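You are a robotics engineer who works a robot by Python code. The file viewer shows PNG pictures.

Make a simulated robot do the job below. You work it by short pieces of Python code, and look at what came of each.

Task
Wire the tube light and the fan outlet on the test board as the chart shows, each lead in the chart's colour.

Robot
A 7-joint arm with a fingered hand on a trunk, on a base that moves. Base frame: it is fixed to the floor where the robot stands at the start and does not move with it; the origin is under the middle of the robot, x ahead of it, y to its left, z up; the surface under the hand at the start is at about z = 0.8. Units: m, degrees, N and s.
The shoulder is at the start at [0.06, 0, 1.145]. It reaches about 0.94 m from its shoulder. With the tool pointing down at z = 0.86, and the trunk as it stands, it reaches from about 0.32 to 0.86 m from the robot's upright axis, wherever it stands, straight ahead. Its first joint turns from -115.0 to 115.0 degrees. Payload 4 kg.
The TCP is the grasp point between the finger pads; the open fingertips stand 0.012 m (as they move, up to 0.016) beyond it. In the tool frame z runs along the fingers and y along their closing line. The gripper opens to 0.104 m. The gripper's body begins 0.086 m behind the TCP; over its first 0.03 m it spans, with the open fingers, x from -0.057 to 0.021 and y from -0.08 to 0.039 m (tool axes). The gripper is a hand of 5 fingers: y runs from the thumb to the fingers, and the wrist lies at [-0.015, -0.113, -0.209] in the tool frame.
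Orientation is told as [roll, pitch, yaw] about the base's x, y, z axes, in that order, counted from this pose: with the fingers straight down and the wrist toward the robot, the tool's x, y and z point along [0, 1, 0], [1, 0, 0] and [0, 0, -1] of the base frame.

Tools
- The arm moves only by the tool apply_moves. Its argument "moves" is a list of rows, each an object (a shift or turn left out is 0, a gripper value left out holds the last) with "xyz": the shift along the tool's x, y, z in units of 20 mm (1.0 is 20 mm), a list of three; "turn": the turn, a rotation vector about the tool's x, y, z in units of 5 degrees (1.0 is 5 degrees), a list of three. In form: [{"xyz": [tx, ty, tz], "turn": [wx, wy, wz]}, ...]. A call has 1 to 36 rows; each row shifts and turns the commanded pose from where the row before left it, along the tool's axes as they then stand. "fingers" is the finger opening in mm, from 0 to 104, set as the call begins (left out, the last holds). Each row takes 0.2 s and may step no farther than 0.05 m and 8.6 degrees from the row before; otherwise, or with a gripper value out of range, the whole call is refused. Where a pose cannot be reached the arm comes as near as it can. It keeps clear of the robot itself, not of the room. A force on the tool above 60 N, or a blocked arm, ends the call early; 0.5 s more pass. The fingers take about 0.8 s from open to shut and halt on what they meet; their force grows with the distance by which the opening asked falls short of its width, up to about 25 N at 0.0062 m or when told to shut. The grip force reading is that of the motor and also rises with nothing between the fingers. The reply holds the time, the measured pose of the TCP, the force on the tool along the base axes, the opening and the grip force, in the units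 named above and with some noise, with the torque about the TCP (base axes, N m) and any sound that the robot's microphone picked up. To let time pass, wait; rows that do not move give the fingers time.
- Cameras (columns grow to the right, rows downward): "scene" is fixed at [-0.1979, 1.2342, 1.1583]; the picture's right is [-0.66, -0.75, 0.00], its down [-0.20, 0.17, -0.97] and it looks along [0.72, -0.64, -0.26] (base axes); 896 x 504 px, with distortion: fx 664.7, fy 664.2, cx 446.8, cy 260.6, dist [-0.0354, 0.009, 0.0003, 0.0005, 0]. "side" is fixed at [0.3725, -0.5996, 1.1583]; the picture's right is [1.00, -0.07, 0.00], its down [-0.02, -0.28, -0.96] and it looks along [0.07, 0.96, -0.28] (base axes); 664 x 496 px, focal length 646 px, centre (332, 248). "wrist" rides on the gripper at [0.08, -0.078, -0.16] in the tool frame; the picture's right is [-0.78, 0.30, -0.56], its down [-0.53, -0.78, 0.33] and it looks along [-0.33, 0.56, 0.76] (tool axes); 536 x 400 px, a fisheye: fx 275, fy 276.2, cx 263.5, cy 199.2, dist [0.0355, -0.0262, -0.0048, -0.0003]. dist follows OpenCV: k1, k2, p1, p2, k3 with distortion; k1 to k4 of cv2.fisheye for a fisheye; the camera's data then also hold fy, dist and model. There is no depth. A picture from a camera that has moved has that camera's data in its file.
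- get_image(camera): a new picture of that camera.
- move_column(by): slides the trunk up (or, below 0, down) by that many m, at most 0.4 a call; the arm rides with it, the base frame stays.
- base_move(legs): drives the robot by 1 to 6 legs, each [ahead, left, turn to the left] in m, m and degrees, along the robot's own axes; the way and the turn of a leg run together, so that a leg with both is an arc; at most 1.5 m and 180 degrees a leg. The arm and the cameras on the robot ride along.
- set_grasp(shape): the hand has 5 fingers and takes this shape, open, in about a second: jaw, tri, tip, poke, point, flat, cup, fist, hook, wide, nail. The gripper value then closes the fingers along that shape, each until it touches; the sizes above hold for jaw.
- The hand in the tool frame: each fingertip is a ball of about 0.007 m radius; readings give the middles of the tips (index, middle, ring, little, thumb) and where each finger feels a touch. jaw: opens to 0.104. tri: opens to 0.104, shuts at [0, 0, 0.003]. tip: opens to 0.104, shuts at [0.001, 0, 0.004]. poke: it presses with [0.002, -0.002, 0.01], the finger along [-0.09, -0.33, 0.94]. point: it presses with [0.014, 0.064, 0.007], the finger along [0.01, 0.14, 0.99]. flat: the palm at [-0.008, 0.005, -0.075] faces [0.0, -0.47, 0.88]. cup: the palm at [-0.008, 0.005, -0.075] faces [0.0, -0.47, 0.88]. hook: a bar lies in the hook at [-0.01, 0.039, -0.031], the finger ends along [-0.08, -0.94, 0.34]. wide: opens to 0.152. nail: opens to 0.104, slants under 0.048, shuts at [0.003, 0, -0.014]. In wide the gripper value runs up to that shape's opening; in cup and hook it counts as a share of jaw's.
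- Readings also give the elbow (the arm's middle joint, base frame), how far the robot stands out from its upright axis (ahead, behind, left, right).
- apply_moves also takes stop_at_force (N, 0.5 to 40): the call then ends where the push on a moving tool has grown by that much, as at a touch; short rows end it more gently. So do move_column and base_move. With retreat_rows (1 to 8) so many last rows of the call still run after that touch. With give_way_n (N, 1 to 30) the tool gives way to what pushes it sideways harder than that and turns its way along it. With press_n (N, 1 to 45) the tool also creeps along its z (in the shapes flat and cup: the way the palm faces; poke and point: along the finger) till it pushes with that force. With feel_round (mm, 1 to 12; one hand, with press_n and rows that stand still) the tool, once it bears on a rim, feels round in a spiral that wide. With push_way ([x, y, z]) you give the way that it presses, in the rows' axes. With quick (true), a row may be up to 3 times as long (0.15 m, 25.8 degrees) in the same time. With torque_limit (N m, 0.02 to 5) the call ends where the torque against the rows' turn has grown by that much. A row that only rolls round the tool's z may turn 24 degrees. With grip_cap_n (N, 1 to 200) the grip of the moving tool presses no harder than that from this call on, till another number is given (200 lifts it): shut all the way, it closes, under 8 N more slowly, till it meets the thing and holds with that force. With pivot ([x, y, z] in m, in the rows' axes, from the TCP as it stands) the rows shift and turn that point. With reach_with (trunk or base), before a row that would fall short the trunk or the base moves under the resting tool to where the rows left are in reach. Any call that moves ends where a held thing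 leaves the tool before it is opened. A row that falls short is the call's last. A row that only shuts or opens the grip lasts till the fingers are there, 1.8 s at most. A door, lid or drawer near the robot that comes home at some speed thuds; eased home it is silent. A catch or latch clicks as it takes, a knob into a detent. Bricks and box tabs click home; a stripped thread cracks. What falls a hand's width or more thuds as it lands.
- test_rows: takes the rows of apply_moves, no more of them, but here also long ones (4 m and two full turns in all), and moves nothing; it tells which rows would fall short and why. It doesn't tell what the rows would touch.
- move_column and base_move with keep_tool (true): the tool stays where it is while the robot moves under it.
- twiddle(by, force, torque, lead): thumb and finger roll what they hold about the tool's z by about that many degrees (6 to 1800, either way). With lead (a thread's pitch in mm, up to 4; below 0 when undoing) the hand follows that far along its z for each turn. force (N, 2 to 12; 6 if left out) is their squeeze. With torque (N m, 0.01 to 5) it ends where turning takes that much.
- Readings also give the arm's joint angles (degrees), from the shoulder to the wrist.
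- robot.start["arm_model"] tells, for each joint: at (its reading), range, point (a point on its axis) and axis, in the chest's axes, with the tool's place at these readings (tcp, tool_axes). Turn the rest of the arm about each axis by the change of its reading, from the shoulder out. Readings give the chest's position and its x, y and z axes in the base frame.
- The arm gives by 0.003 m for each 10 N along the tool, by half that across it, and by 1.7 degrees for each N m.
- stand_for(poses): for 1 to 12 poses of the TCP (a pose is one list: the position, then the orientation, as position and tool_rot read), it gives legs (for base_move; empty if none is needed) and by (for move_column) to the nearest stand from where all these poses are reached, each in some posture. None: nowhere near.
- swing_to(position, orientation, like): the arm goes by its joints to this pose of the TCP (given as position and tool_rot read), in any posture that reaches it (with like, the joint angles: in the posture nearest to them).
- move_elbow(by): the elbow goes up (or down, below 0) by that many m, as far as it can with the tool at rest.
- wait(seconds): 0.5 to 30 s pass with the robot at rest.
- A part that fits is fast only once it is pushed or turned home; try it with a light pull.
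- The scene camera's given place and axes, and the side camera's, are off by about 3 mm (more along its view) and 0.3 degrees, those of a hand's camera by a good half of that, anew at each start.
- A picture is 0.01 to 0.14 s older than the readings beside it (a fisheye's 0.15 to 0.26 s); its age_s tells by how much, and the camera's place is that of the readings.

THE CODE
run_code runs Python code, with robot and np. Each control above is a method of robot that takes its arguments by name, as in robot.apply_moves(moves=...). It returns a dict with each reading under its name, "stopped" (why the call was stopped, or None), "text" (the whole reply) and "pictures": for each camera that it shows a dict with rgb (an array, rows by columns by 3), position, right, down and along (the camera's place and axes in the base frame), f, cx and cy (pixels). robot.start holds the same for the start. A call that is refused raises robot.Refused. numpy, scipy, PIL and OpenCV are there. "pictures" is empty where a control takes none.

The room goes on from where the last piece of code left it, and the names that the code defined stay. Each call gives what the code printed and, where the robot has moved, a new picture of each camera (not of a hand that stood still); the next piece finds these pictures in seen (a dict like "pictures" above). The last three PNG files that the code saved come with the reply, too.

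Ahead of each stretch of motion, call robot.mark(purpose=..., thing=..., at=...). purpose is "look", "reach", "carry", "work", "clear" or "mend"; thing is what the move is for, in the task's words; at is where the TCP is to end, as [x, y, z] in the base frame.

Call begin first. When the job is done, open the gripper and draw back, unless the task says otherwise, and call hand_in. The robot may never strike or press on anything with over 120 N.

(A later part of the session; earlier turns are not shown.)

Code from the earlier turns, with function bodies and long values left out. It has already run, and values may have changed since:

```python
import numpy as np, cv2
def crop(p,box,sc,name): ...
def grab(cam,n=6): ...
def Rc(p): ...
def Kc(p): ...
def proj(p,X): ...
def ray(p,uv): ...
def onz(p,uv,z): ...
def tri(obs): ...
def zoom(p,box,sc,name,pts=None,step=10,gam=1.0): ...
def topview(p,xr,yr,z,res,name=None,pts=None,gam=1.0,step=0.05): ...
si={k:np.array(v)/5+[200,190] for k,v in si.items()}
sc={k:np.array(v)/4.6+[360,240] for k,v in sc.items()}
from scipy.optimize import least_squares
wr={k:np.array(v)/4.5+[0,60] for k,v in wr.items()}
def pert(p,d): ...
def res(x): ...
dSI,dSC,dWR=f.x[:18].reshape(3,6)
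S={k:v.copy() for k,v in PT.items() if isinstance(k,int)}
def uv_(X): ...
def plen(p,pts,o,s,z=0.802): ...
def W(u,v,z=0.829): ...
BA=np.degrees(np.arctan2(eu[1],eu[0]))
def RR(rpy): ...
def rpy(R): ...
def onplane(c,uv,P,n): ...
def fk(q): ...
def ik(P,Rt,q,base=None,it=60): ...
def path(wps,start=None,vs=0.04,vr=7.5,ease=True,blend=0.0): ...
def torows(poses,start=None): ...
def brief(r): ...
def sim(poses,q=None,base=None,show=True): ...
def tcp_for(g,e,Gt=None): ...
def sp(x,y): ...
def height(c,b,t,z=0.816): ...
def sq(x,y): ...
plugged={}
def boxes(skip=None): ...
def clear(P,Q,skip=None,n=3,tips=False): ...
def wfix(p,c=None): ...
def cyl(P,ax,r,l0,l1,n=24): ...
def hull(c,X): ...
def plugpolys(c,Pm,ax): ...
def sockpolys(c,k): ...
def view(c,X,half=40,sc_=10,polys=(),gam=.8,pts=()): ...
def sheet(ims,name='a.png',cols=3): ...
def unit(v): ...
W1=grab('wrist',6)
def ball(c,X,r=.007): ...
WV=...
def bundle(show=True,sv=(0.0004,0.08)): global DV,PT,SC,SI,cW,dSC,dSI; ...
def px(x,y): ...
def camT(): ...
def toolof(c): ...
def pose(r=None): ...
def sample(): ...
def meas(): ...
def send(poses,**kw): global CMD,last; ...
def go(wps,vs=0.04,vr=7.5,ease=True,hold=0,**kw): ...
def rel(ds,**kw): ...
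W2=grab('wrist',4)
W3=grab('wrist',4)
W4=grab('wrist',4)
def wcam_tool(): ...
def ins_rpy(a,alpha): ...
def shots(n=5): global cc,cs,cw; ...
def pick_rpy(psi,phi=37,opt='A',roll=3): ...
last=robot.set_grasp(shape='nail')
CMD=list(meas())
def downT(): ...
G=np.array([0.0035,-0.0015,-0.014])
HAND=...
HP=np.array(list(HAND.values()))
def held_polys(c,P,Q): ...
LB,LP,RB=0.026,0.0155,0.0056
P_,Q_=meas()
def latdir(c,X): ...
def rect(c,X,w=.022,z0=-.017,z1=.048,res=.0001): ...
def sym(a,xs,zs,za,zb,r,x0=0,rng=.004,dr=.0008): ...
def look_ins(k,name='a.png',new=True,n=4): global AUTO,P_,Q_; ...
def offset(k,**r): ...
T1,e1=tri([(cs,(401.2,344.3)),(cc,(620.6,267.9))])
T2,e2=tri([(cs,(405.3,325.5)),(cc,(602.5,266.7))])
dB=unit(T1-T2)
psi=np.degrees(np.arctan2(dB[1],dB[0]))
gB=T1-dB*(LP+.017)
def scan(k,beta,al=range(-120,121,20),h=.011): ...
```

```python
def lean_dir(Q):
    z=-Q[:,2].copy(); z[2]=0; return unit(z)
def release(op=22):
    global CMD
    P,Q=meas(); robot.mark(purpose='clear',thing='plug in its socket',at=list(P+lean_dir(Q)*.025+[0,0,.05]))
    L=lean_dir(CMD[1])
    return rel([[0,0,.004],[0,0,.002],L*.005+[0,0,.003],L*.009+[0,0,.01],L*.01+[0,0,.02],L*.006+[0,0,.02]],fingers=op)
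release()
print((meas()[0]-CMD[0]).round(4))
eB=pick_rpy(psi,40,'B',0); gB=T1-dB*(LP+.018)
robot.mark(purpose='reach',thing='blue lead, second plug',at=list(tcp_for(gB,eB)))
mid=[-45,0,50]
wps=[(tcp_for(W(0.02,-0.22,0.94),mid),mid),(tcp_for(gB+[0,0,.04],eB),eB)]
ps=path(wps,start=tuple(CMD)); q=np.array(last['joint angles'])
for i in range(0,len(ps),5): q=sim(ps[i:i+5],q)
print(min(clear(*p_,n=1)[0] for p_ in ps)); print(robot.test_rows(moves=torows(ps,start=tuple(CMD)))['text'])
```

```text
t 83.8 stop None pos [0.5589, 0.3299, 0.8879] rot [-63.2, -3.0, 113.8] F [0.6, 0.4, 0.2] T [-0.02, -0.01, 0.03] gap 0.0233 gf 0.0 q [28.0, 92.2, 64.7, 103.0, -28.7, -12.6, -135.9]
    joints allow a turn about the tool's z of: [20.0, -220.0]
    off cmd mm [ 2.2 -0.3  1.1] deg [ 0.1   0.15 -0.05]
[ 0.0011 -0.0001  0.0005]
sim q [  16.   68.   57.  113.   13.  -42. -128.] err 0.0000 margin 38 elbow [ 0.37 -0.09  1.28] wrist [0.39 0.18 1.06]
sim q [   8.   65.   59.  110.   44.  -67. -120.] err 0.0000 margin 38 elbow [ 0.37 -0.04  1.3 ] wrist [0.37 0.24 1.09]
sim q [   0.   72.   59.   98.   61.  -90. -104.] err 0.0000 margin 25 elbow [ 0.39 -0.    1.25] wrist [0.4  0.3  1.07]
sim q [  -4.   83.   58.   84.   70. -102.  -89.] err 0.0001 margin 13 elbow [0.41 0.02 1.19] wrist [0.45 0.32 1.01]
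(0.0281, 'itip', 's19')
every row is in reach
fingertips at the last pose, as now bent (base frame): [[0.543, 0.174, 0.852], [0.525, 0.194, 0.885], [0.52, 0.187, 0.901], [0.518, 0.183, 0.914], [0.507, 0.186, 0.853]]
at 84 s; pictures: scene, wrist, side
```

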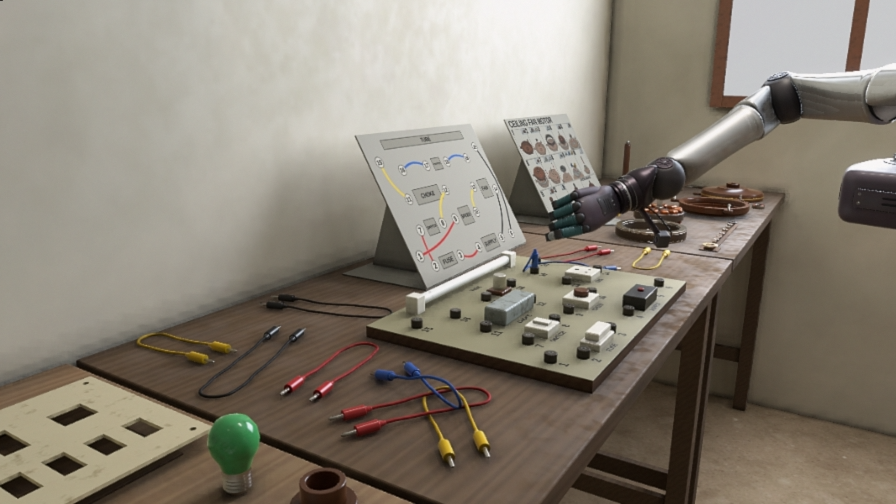

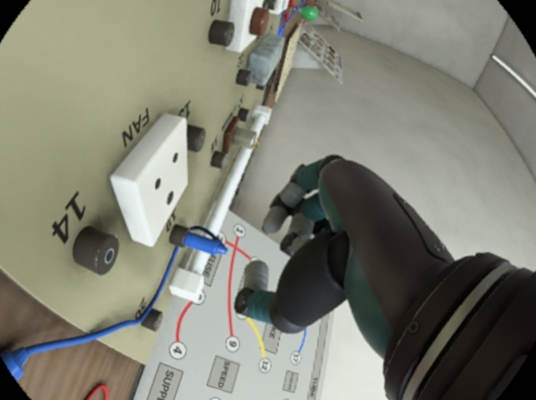

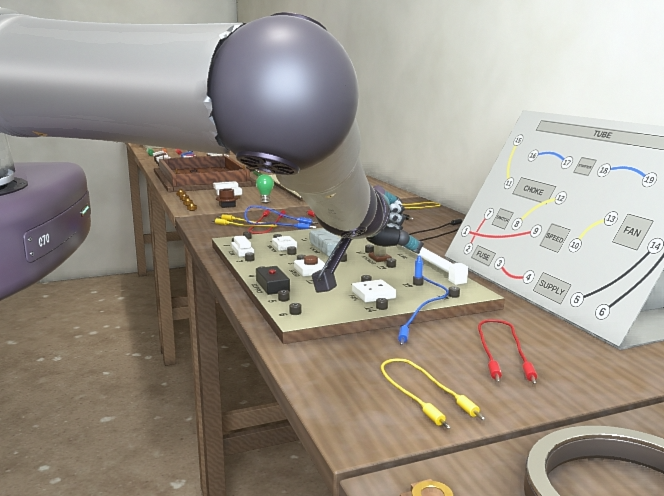

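```python
go(wps)
def look_pick(g,d,name='a.png',n=4):
    global P_,Q_
    shots(n); P_,Q_=meas()
    sheet([view(c,g,h,320/h,plugpolys(c,g,d)) for c,h in ((cw,45),(cs,25),(cc,20))],name)
mB=T1-dB*(LP+LB/2)
look_pick(mB,dB)
```

```text
t 88.2 stop None pos [0.5217, 0.1691, 0.8434] rot [-40.3, 0.3, -16.9] F [0.4, -0.7, 0.2] T [-0.02, -0.02, 0.02] gap 0.0231 gf 0.1 q [-4.1, 82.3, 56.8, 83.7, 71.4, -100.9, -89.0]
    joints allow a turn about the tool's z of: [80.0, -70.0]
    off cmd mm [-0.7  0.1  1.5] deg [-0.24  0.37  0.03]
at 88 s; pictures: scene, wrist, side, a.png
```

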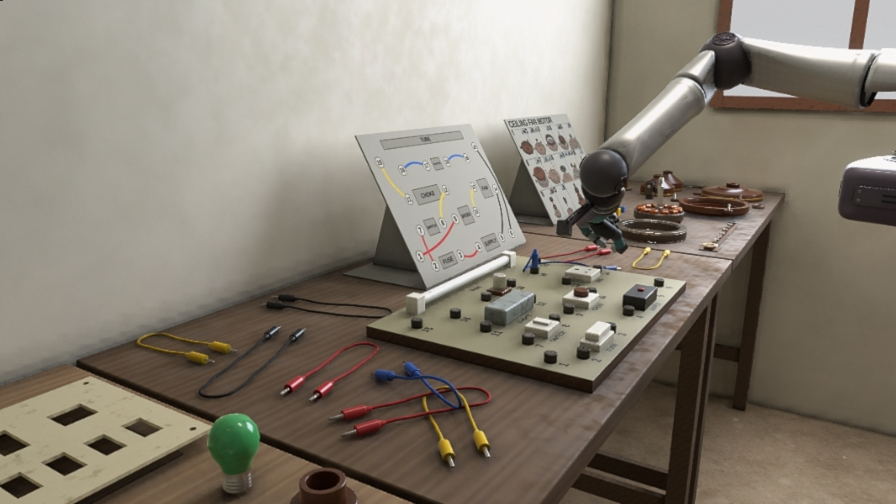

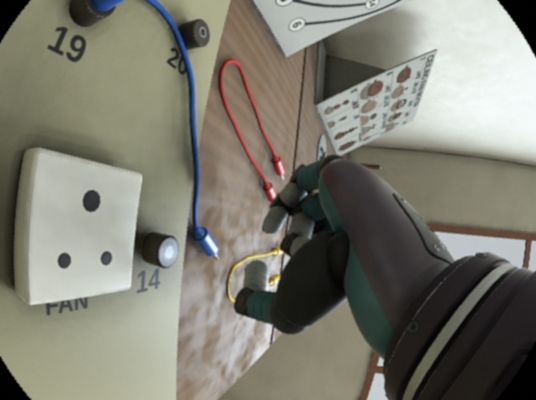

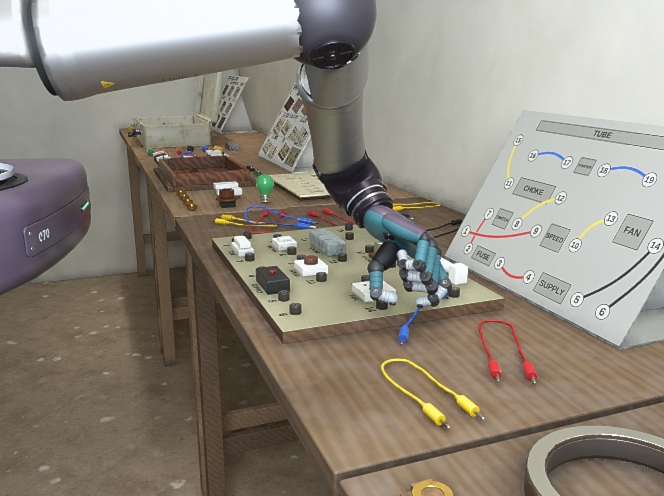

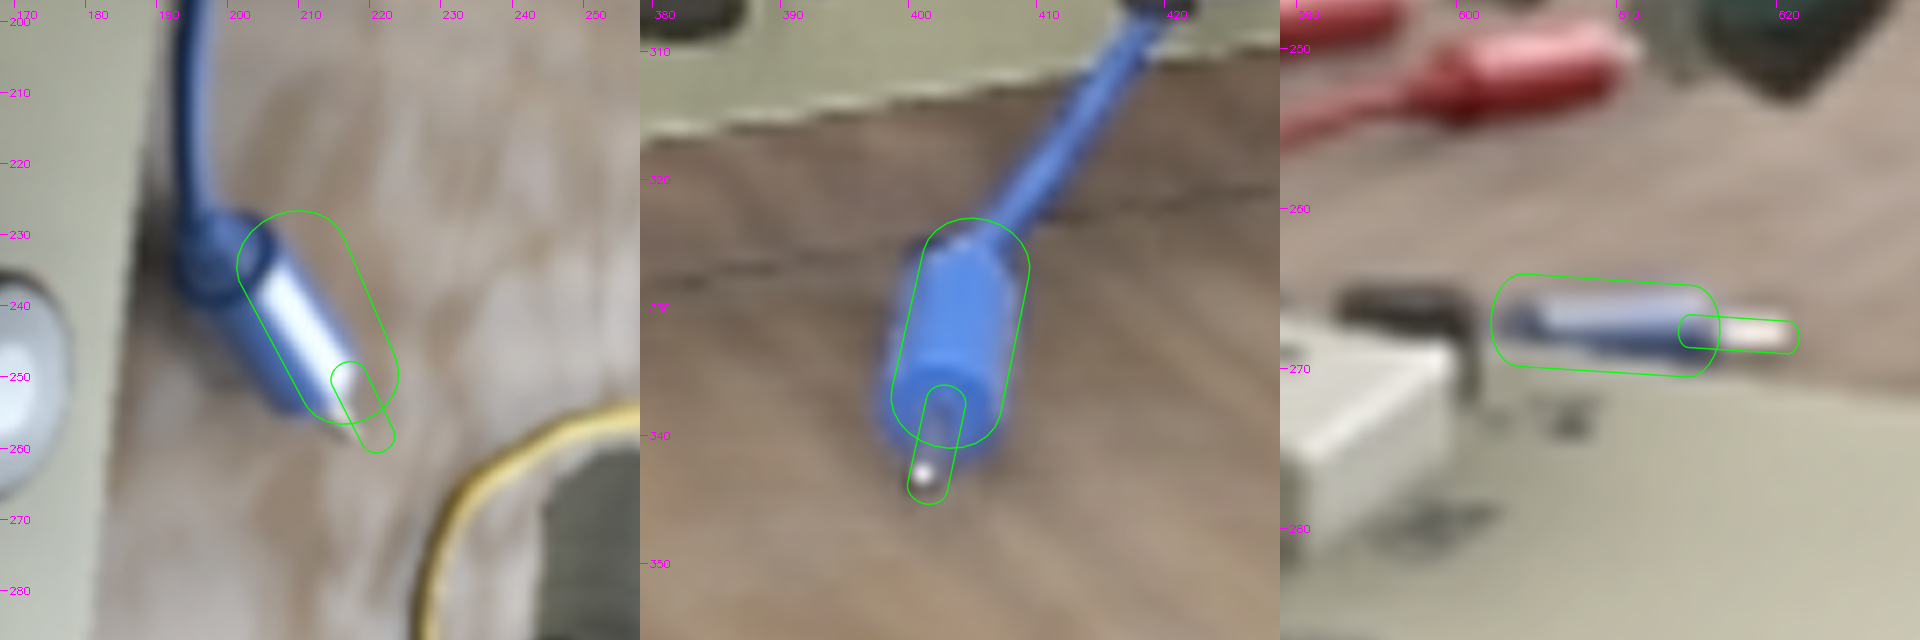

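```python
def fitplug(obs,g0,psi0,z=0.8055,el=0,free_el=False):
    """obs: (camera, kind, uv); kind t=pin tip,f=front,b=back of body,e=boot end"""
    sK={'t':LB/2+LP,'f':LB/2,'m':0,'b':-LB/2,'e':-LB/2-.009}
    def mk(x):
        d=np.array([np.cos(x[2])*np.cos(x[4]),np.sin(x[2])*np.cos(x[4]),-np.sin(x[4])]); return np.array([x[0],x[1],x[3]]),d
    def rs(x):
        m,d=mk(x); r=[(proj(c,m+d*sK[k])[0]-uv)/(1.0 if c.get('model')=='fisheye' else .5) for c,k,uv in obs]
        return np.r_[np.ravel(r),(x[3]-z)/(.02 if free_el else .0004),(x[4]-np.radians(el))/(.5 if free_el else .01)]
    f=least_squares(rs,[g0[0],g0[1],np.radians(psi0),z,np.radians(el)],x_scale=[.001,.001,.03,.001,.03]); m,d=mk(f.x)
    print('mid',m,uv_(m),'psi %.1f el %.1f'%(np.degrees(f.x[2]),np.degrees(f.x[4])),'res',f.fun.round(1)); return m,d,np.degrees(f.x[2])
ob=[(cw,'b',(200,233.3)),(cw,'t',(217.5,258)),(cs,'f',(402,337.8)),(cs,'t',(401,343.3)),(cc,'t',(620.8,267.8)),(cc,'b',(605.3,267))]
fitplug(ob,mB,psi,free_el=True); mB,dB,psi=fitplug(ob,mB,psi)
def hand_polys(c): return [ball(c,P_+Q_@h[:3],h[3]) for h in HP]
sheet([view(cs,(395,255),62,8,hand_polys(cs)),view(cc,(595,215),55,8,hand_polys(cc),gam=.6)])
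```

```text
mid [0.5219 0.1789 0.8066] [-0.0172 -0.2766] psi -103.8 el 6.4 res [ 2.7  1.6  1.8  0.2 -0.6 -0.7 -0.3  0.7 -1.2  1.5 -2.6  3.7  0.1  0.2]
mid [0.5222 0.1777 0.8055] [-0.0172 -0.2778] psi -105.0 el 1.2 res [ 0.9  0.6  3.8  1.1 -0.2  0.1 -0.3 -0.5 -0.2 -0.1 -2.6  5.7 -0.1  2. ]
at 88 s; pictures: a.png
```

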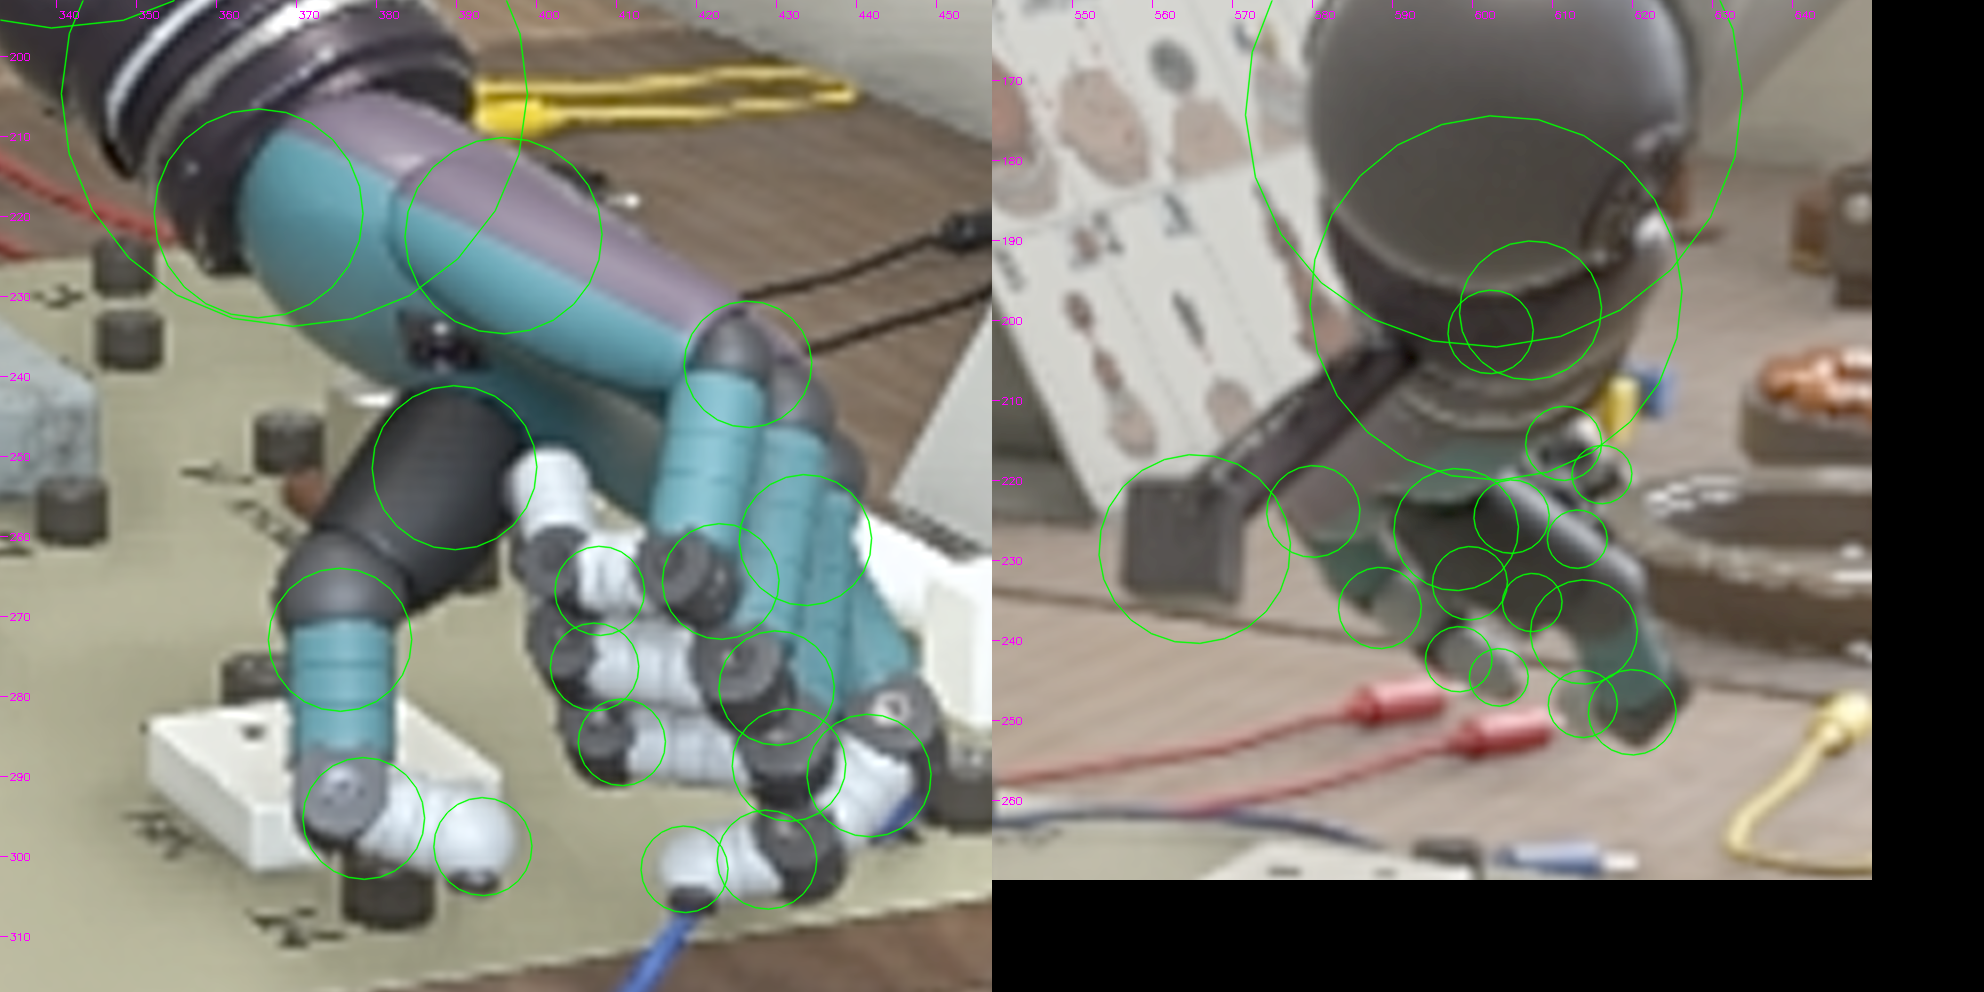

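```python
sheet([view(cw,S[k]-[0,0,.005],30,9,sockpolys(cw,k)) for k in (14,20,19)]+[view(cc,S[k],10,27,sockpolys(cc,k)) for k in (14,6)]+[view(cs,S[6],12,22.5,sockpolys(cs,6))])
print(last['text'])
```

```text
t: 88.2
position: [0.5217, 0.1691, 0.8434]
tool_rot: [-40.3, 0.3, -16.9]
wrist_force: [0.4, -0.7, 0.2]
wrist_torque: [-0.02, -0.02, 0.02]
finger_gap: 0.0231
grasp_force: 0.1
shape: nail
fingertips: [[0.0016, 0.0195, -0.0142], [-0.0097, -0.0046, -0.0477], [-0.0249, -0.007, -0.0556], [-0.0369, -0.0074, -0.0615], [0.0025, -0.0194, -0.0154]]
joint angles: [-4.1, 82.3, 56.8, 83.7, 71.4, -100.9, -89.0]
elbow: [0.4055, 0.0257, 1.1984]
joints allow a turn about the tool's z of: [80.0, -70.0]
trunk travel left (down, up): [-0.727, 0.263]
robot x, y, heading: [-0.0011, -0.0001, -0.1]
stands out: [0.59, 0.276, 0.381, 0.276]
chest position: [0.0027, 0.0016, 1.1519]
chest axes: [[1.0, 0.0, -0.002], [0.0, 1.0, -0.0014], [0.002, 0.0014, 1.0]]
at 88 s; pictures: a.png
```

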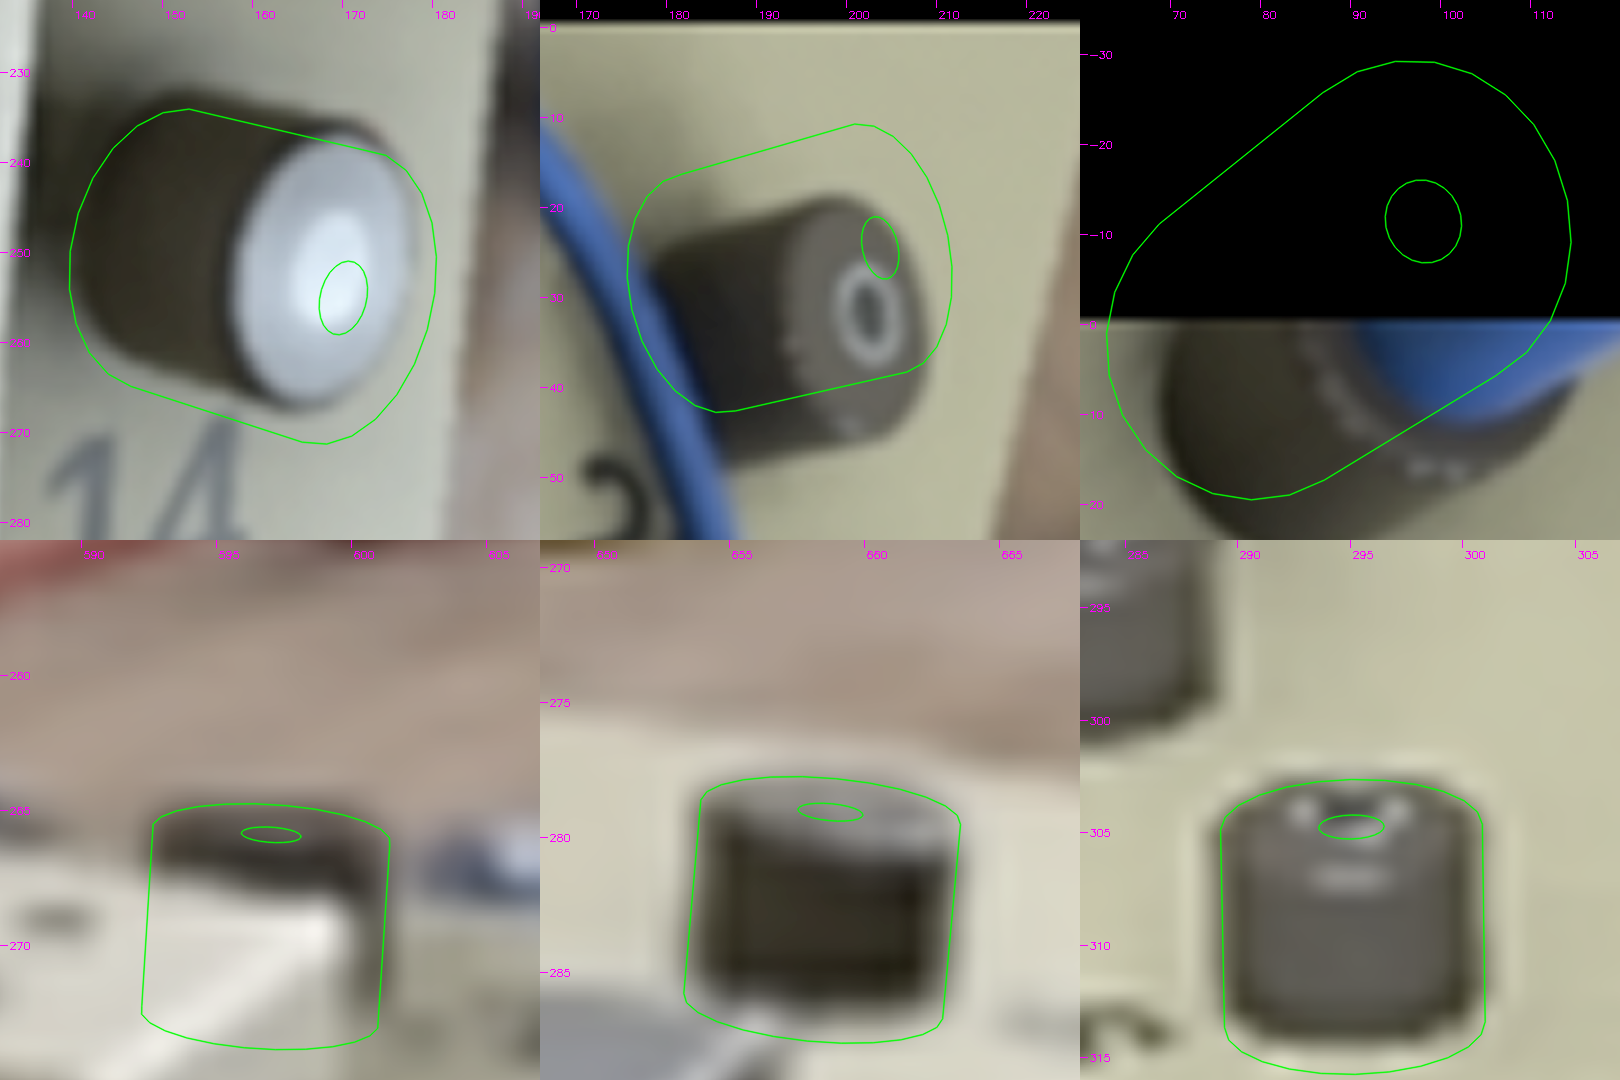

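```python
W6=grab('wrist',6); w1=wfix(W1)
sheet([view(W6,(85,230),50,7),view(W1,(122,166),25,14),view(W6,(265,185),30,11.66)])
```

```text
at 88 s; pictures: none, as the robot has not moved
```

```python
sheet([view(W6,(85,230),50,7),view(W1,(122,166),25,14),view(W6,(265,185),30,11.66)],'b.png')
import os; print(os.listdir('.'))
```

```text
['now.json', '.link', '.new', 'a.png', '.mark', 'c.png', '.shown', 'printed.txt', 'pics', 'b.png']
at 88 s; pictures: none, as the robot has not moved
```

View /workdir/runs/start0/b.png

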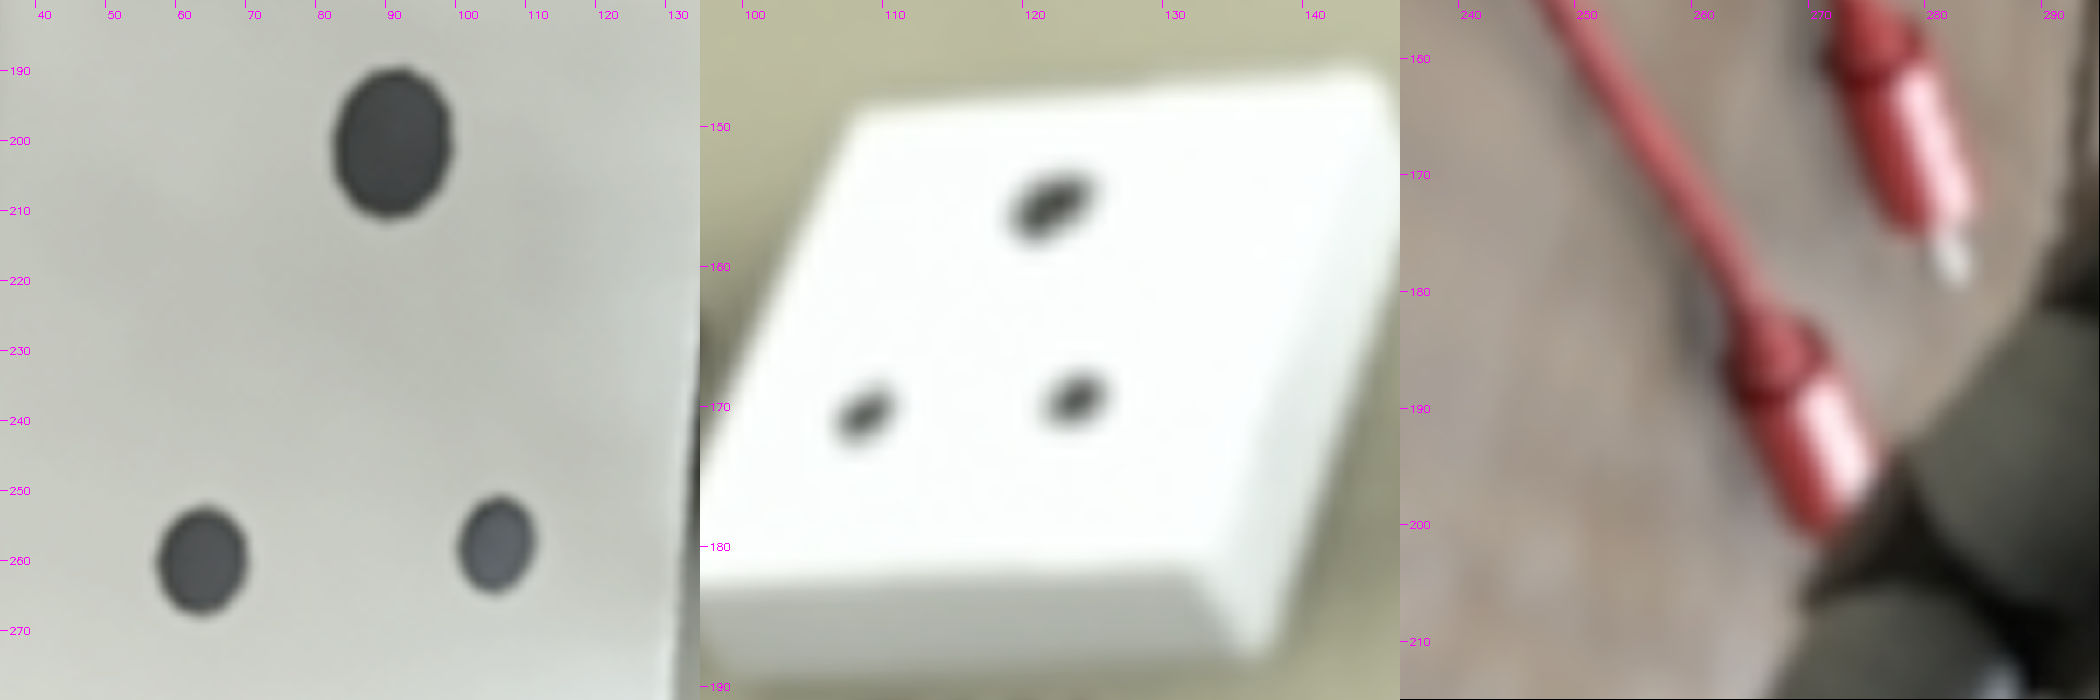

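```python
from scipy.signal import fftconvolve
def find_hole(c,k,rng=.005):
    X=S[k]; d=c['position']-X; dist=np.linalg.norm(d); uv=proj(c,X)[0]
    if dist>0.42 or d[2]/dist<0.36 or not(25<uv[0]<510 and 20<uv[1]<380) or np.hypot(uv[0]-263,uv[1]-199)>285: return None
    res=.0002; g=np.arange(-rng-.006,rng+.006+1e-9,res); XX,YY=np.meshgrid(g,g,indexing='ij')
    p=proj(c,X+np.c_[XX.ravel(),YY.ravel(),np.zeros(XX.size)]).reshape(XX.shape+(2,)).astype(np.float32)
    a=np.log(cv2.remap(c['rgb'].astype(np.float32),p[...,0],p[...,1],cv2.INTER_CUBIC).mean(2).clip(5))
    h=np.arange(-.006,.006+1e-9,res); r=np.hypot(*np.meshgrid(h,h)); 
    m1=(r<.0012)*1.; m2=((r>.0021)&(r<.0033))*1.; m3=((r>.0045)&(r<.0058))*1.
    s1,s2,s3=[fftconvolve(a,m/m.sum(),'valid') for m in (m1,m2,m3)]
    sc_=np.minimum(s2-s1,1.5*(s2-s3)); i,j=np.unravel_index(sc_.argmax(),sc_.shape)
    sd=np.sqrt(max(fftconvolve(a*a,m3/m3.sum(),'valid')[i,j]-s3[i,j]**2,0))
    if sc_.max()<0.045 or sd>.2: return None
    return proj(c,X+[-rng+i*res,-rng+j*res,0])[0],sc_.max()
def holes(c):
    o={}
    for k in S:
        if k in plugged: continue
        h=find_hole(c,k)
        if h is not None: o[k]=h[0]
    return o
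for nm,Wx in (('W1',W1),('W2',W2),('W3',W3),('W4',W4),('W6',W6)):
    c=wfix(Wx); o=holes(c); print(nm,{k:(v.round(1).tolist(),(v-proj(c,S[k])[0]).round(1).tolist()) for k,v in o.items()})
wr.update(fb=(31.1,161.1),fl=(20.2,172.2),fr=(31.1,176.2)); WV[1][1].update(fb=(122.1,155.8),fl=(108.8,170.6),fr=(123.8,169.5))
si.update(fb=(380.3,284.6),fl=(364.5,284.5),fr=(369.6,288.5)); sc.update(fb=(576.5,268.9),fl=(585.7,271.5),fr=(589.1,268.3))
WV.append((W6,{14:(168.9,251.7),20:(202.3,31.7),'fb':(91.1,200.4),'fl':(64,260.1),'fr':(106,257.9),'R1a':(282.9,179.2)}))
Sold={k:v.copy() for k,v in S.items()}
bundle(sv=(0.0007,0.08))
for k in (1,6,14,19,20,18): print(k,S[k],((S[k]-Sold[k])*1000).round(1))
```

```text
W1 {6: ([105.3, 283.3], [-0.9, 0.9]), 10: ([43.3, 203.5], [-1.0, 0.1]), 13: ([87.0, 160.5], [-0.8, 0.3]), 14: ([159.3, 168.9], [-0.7, 0.5]), 20: ([178.3, 100.6], [-0.7, 0.2]), 5: ([57.6, 276.8], [-0.9, 0.7])}
W2 {6: ([91.6, 252.8], [-0.7, 0.8]), 10: ([42.2, 170.8], [-0.7, 0.8]), 13: ([91.3, 129.5], [-0.5, 0.8]), 14: ([163.8, 138.5], [-0.3, 0.6]), 20: ([191.8, 75.0], [0.1, 0.9]), 5: ([45.0, 244.0], [-0.7, 0.9])}
W3 {6: ([91.1, 257.4], [0.3, 0.2]), 10: ([40.3, 172.0], [0.4, 0.6]), 13: ([88.5, 128.5], [0.5, 0.9]), 14: ([161.1, 137.4], [0.1, 0.4]), 18: ([79.0, 94.1], [0.3, 1.1]), 20: ([188.9, 69.2], [-0.2, 0.6]), 5: ([44.9, 248.1], [0.5, 0.4])}
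W4 {6: ([112.9, 269.4], [-1.2, -1.3]), 10: ([56.3, 187.0], [-1.2, -0.8]), 13: ([101.5, 145.6], [-0.6, -0.6]), 14: ([172.1, 157.4], [-0.9, -1.5]), 20: ([195.2, 87.9], [-0.6, -0.8]), 5: ([67.1, 260.6], [-1.2, -0.9])}
W6 {14: ([178.6, 248.2], [8.4, -6.8]), 20: ([202.4, 31.7], [-1.4, 7.2])}
cost 44.13604753998142 rms [0.2  0.29 0.27 0.23 0.36]
[[-1.143  -1.6308 -3.676   1.9255  0.3909 -0.1623]
 [-0.3982 -0.0683 -2.6848 -2.7693  0.9311  1.6702]
 [ 0.672  -1.9119 -2.7339 -1.8863  3.9041  0.9257]
 [-0.5595 -0.3438 -0.4825 -0.4157  1.4032 -0.7953]
 [ 1.5437 -0.5757 -0.3789 -1.2825  0.5771 -2.0272]
 [-0.4163  1.4092  2.667  -0.177   0.026   1.6062]]
1 [0.296  0.6238 0.8281] [ 1.  -1.4 -0.2]
6 [0.3821 0.2322 0.8281] [ 0.4 -1.7 -0.2]
14 [0.5042 0.2432 0.828 ] [ 0.8 -1.9 -0.3]
19 [0.5751 0.3371 0.8281] [ 0.9 -2.1 -0.2]
20 [0.6175 0.2819 0.8281] [ 0.7 -2.8 -0.2]
18 [0.548  0.4279 0.8281] [ 1.  -2.2 -0.2]
at 88 s; pictures: none, as the robot has not moved
```

```python
WT=wcam_tool()
cw=pert(wfix(W6),DV[-1]); cs=pert(grab('side',6),dSI); cc=pert(grab('scene',8),dSC)
ob=[(cw,'b',(200,233.3)),(cw,'t',(217.5,258)),(cs,'f',(402,337.8)),(cs,'t',(401,343.3)),(cc,'t',(620.8,267.8)),(cc,'b',(605.3,267.3))]
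mB,dB,psi=fitplug(ob,mB,psi,free_el=True)
HAND.update(thMCP=(.003,-.043,-.055,.011),thIP=(.003,-.038,-.019,.009),thCMC=(.008,-.028,-.085,.013),idxPIP=(.006,.045,-.039,.009),cam=(.083,-.083,-.167,.018))
HP=np.array(list(HAND.values())); HN=list(HAND)
gB=mB-dB*.005
for ph in (44,46,48,50):
    e=pick_rpy(psi,ph,'B',0); g=gB.copy(); g[2]=0.808; print(ph,clear(tcp_for(g,e),RR(e),n=5))
scan(18,38,range(-70,-19,10),.014)
sheet([view(c,mB,h,300/h,plugpolys(c,mB,dB)) for c,h in ((cw,45),(cs,25),(cc,20))])
```

```text
mid [0.5224 0.1751 0.8065] [-0.0178 -0.2803] psi -104.3 el 5.7 res [ 1.7  1.   0.6 -0.5 -0.4 -0.6 -0.2  0.5 -0.   0.3 -1.7  2.4  0.   0.2]
44 [(0.0007, 'ttip', 'table'), (0.0056, 'thIP', 'board'), (0.009, 'thMCP', 's14'), (0.0168, 'cam', 's13'), (0.0279, 'thCMC', 'fan')]
46 [(0.0007, 'ttip', 'table'), (0.0055, 'thIP', 'board'), (0.0077, 'thMCP', 's14'), (0.0117, 'cam', 's13'), (0.0256, 'thCMC', 'fan')]
48 [(0.0007, 'ttip', 'table'), (0.0054, 'thIP', 'board'), (0.0064, 'thMCP', 's14'), (0.0069, 'cam', 's13'), (0.0234, 'thCMC', 'fan')]
50 [(0.0006, 'ttip', 'table'), (0.0025, 'cam', 's13'), (0.0051, 'thMCP', 's14'), (0.0052, 'thIP', 'board'), (0.0212, 'thCMC', 'fan')]
18 38 ab -70 [(-0.0049, 'thIP', 'starter'), (0.0096, 'litPIP', 'board')]
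18 38 ab -60 [(0.0013, 'thIP', 'starter'), (0.0096, 'litPIP', 'board')]
18 38 ab -50 [(0.0075, 'thIP', 'starter'), (0.0096, 'litPIP', 'board')]
18 38 ab -40 [(0.0096, 'litPIP', 'board'), (0.0136, 'thIP', 'starter')]
18 38 ab -30 [(0.003, 'litMCP', 's19'), (0.0096, 'litPIP', 'board')]
18 38 ab -20 [(-0.0082, 'litMCP', 's19'), (0.0093, 'idxDIP', 'tube')]
at 88 s; pictures: a.png
```

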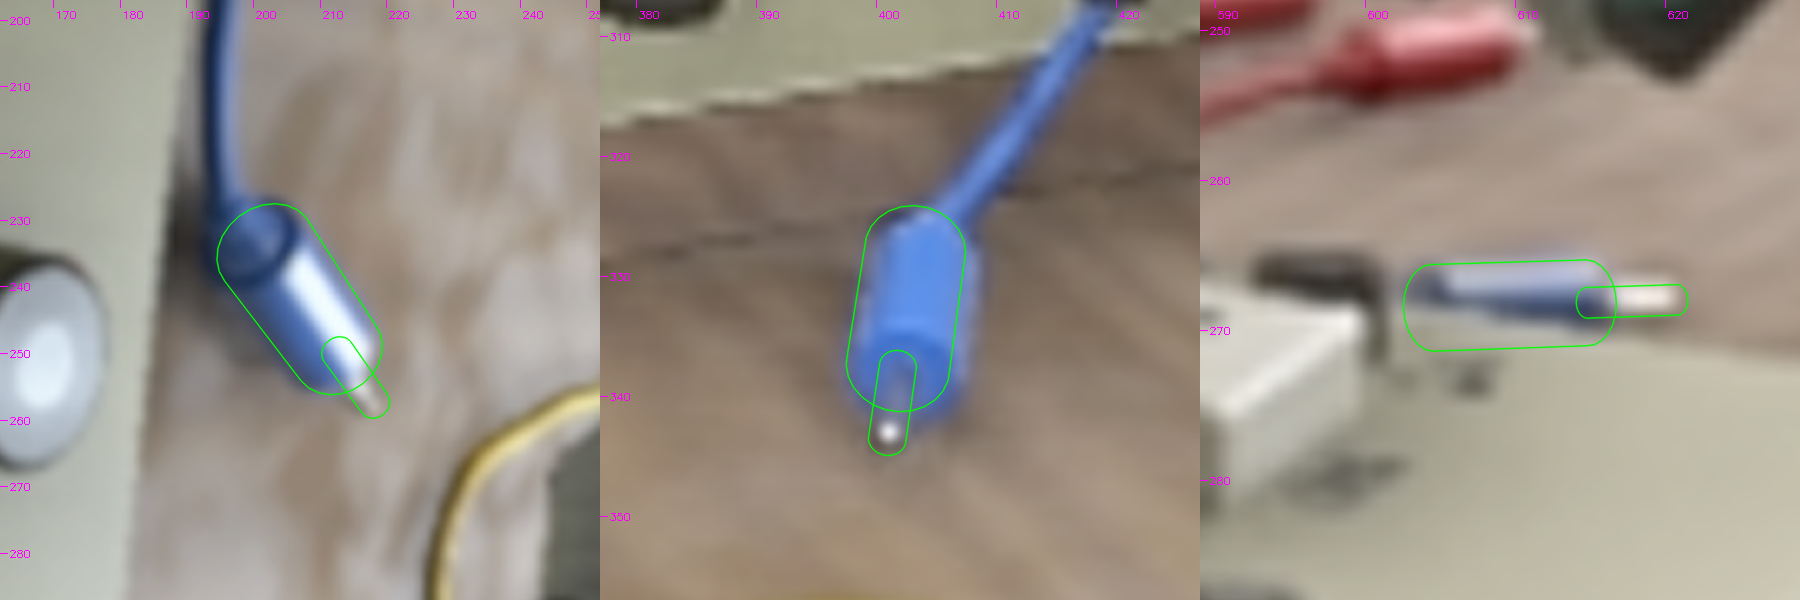

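```python
def down_on(g,e,zs=0.8,dz=0.0):
    g2=np.array(g,float); g2[2]=zs+0.0085+dz; g1=g2+[0,0,.014]
    go([(tcp_for(g1,e),e),(tcp_for(g2,e),e)],vs=0.011,vr=6)
def grip():
    global PICK,WP
    rel([[0,0,0]]*3,press_n=3,push_way=downT())
    rel([[0,0,0]]*5,press_n=3,push_way=downT(),fingers=0,grip_cap_n=5)
    PICK=meas(); WP=wfix(grab('wrist',2)); print('G at pick',PICK[0]+PICK[1]@G,last['fingertips'][0],last['fingertips'][4])
def lift(thing,k):
    robot.mark(purpose='carry',thing=thing,at=list(S[k]+[0,0,0.016]))
    rel([[0,0,.004],[0,0,.007],[0,0,.008]])
    if not last['stopped']: rel([[0,0,.006],[0,0,.006],[0,0,.004]],fingers=0,grip_cap_n=18)
eB=pick_rpy(psi,48,'B',0)
down_on(gB-DV[-1][:3],eB,dz=-.0015)
```

```text
t 89.9 stop None pos [0.5216, 0.1657, 0.8027] rot [-47.8, -0.3, -14.4] F [-0.4, -0.4, 0.0] T [-0.02, 0.02, 0.05] gap 0.0231 gf 0.0 q [-10.8, 85.7, 48.4, 77.6, 72.4, -99.4, -91.6]
    joints allow a turn about the tool's z of: [70.0, -70.0]
    off cmd mm [-0.2 -0.1  1.9] deg [ 0.1  -0.31 -0.11]
at 90 s; pictures: scene, wrist, side
```

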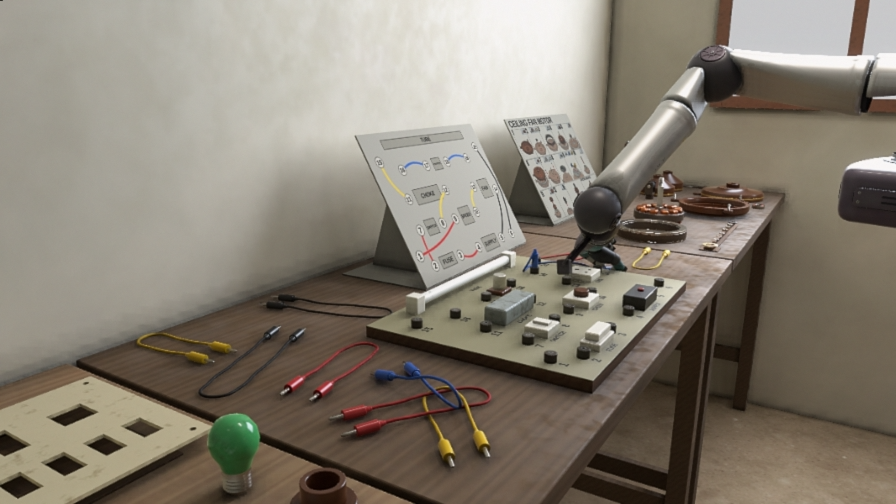

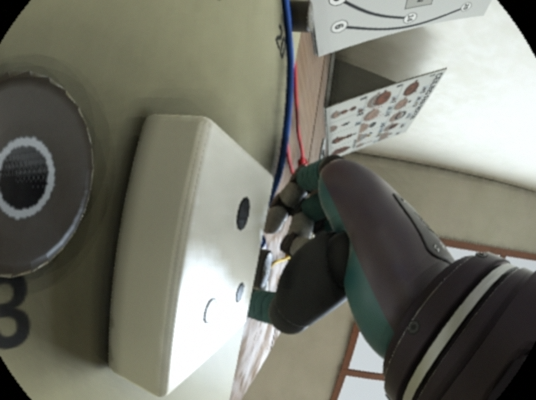

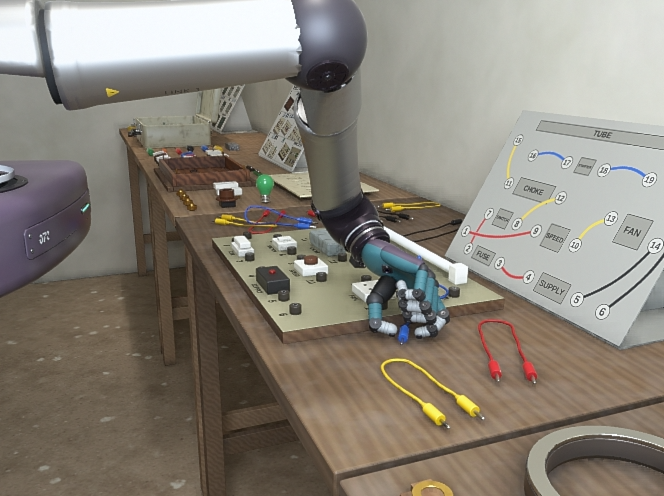

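```python
grip()
a1=pert(grab('side',3),dSI)
lift('blue lead, second plug to socket 18',18)
shots(4); P_,Q_=meas(); X=P_+Q_@G
sheet([view(a1,gB,25,12),view(cs,X,25,12),view(cw,X,40,7.5)])
```

```text
t 90.7 stop None pos [0.5217, 0.1662, 0.8004] rot [-47.8, -0.3, -14.4] F [-0.1, 0.9, 1.6] T [0.01, 0.03, 0.0] gap 0.0231 gf 0.2 q [-10.8, 85.9, 48.3, 77.4, 72.3, -99.2, -91.6]
    mean force: [-0.02, -0.01, 0.4]
    touch: [-, -, -, -, [0.0077, -0.0137, -0.0077]]
    joints allow a turn about the tool's z of: [70.0, -70.0]
t 92.4 stop None pos [0.5219, 0.1657, 0.8014] rot [-47.8, -0.4, -14.5] F [0.2, -0.7, 4.3] T [0.02, -0.04, 0.01] gap 0.007 gf 5.4 q [-10.8, 85.8, 48.3, 77.5, 72.3, -99.3, -91.5]
    mean force: [1.53, -0.64, 3.95]
    touch: [[0.0054, 0.0038, -0.0087], -, -, -, [0.0031, -0.0087, -0.013]]
    joints allow a turn about the tool's z of: [70.0, -70.0]
G at pick [0.5232 0.1787 0.8074] [0.0036, 0.0086, -0.0124] [0.0028, -0.0146, -0.0151]
t 93.5 stop None pos [0.5231, 0.1659, 0.8201] rot [-47.8, -0.3, -14.4] F [-1.1, -0.4, 1.0] T [-0.01, -0.01, -0.01] gap 0.0066 gf 2.6 q [-10.2, 83.6, 49.0, 79.1, 73.4, -100.0, -92.2]
    touch: [[0.0031, 0.0018, -0.012], -, -, -, [0.0033, -0.0095, -0.0118]]
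    joints allow a turn about the tool's z of: [70.0, -70.0]
    off cmd mm [ 1.1 -0.4 -1. ] deg [0.01 0.08 0.07]
t 94.6 stop None pos [0.5211, 0.1653, 0.8351] rot [-47.8, -0.3, -14.4] F [0.1, 0.0, -0.5] T [-0.01, 0.03, 0.01] gap 0.0044 gf 8.2 q [-9.6, 81.6, 49.8, 80.7, 74.3, -100.8, -92.6]
    touch: [[0.0029, 0.0032, -0.0098], -, -, -, [0.0021, -0.0089, -0.011]]
    joints allow a turn about the tool's z of: [70.0, -70.0]
    off cmd mm [-0.7 -0.9 -0.8] deg [ 0.03  0.08 -0.02]
at 95 s; pictures: scene, wrist, side, a.png
```

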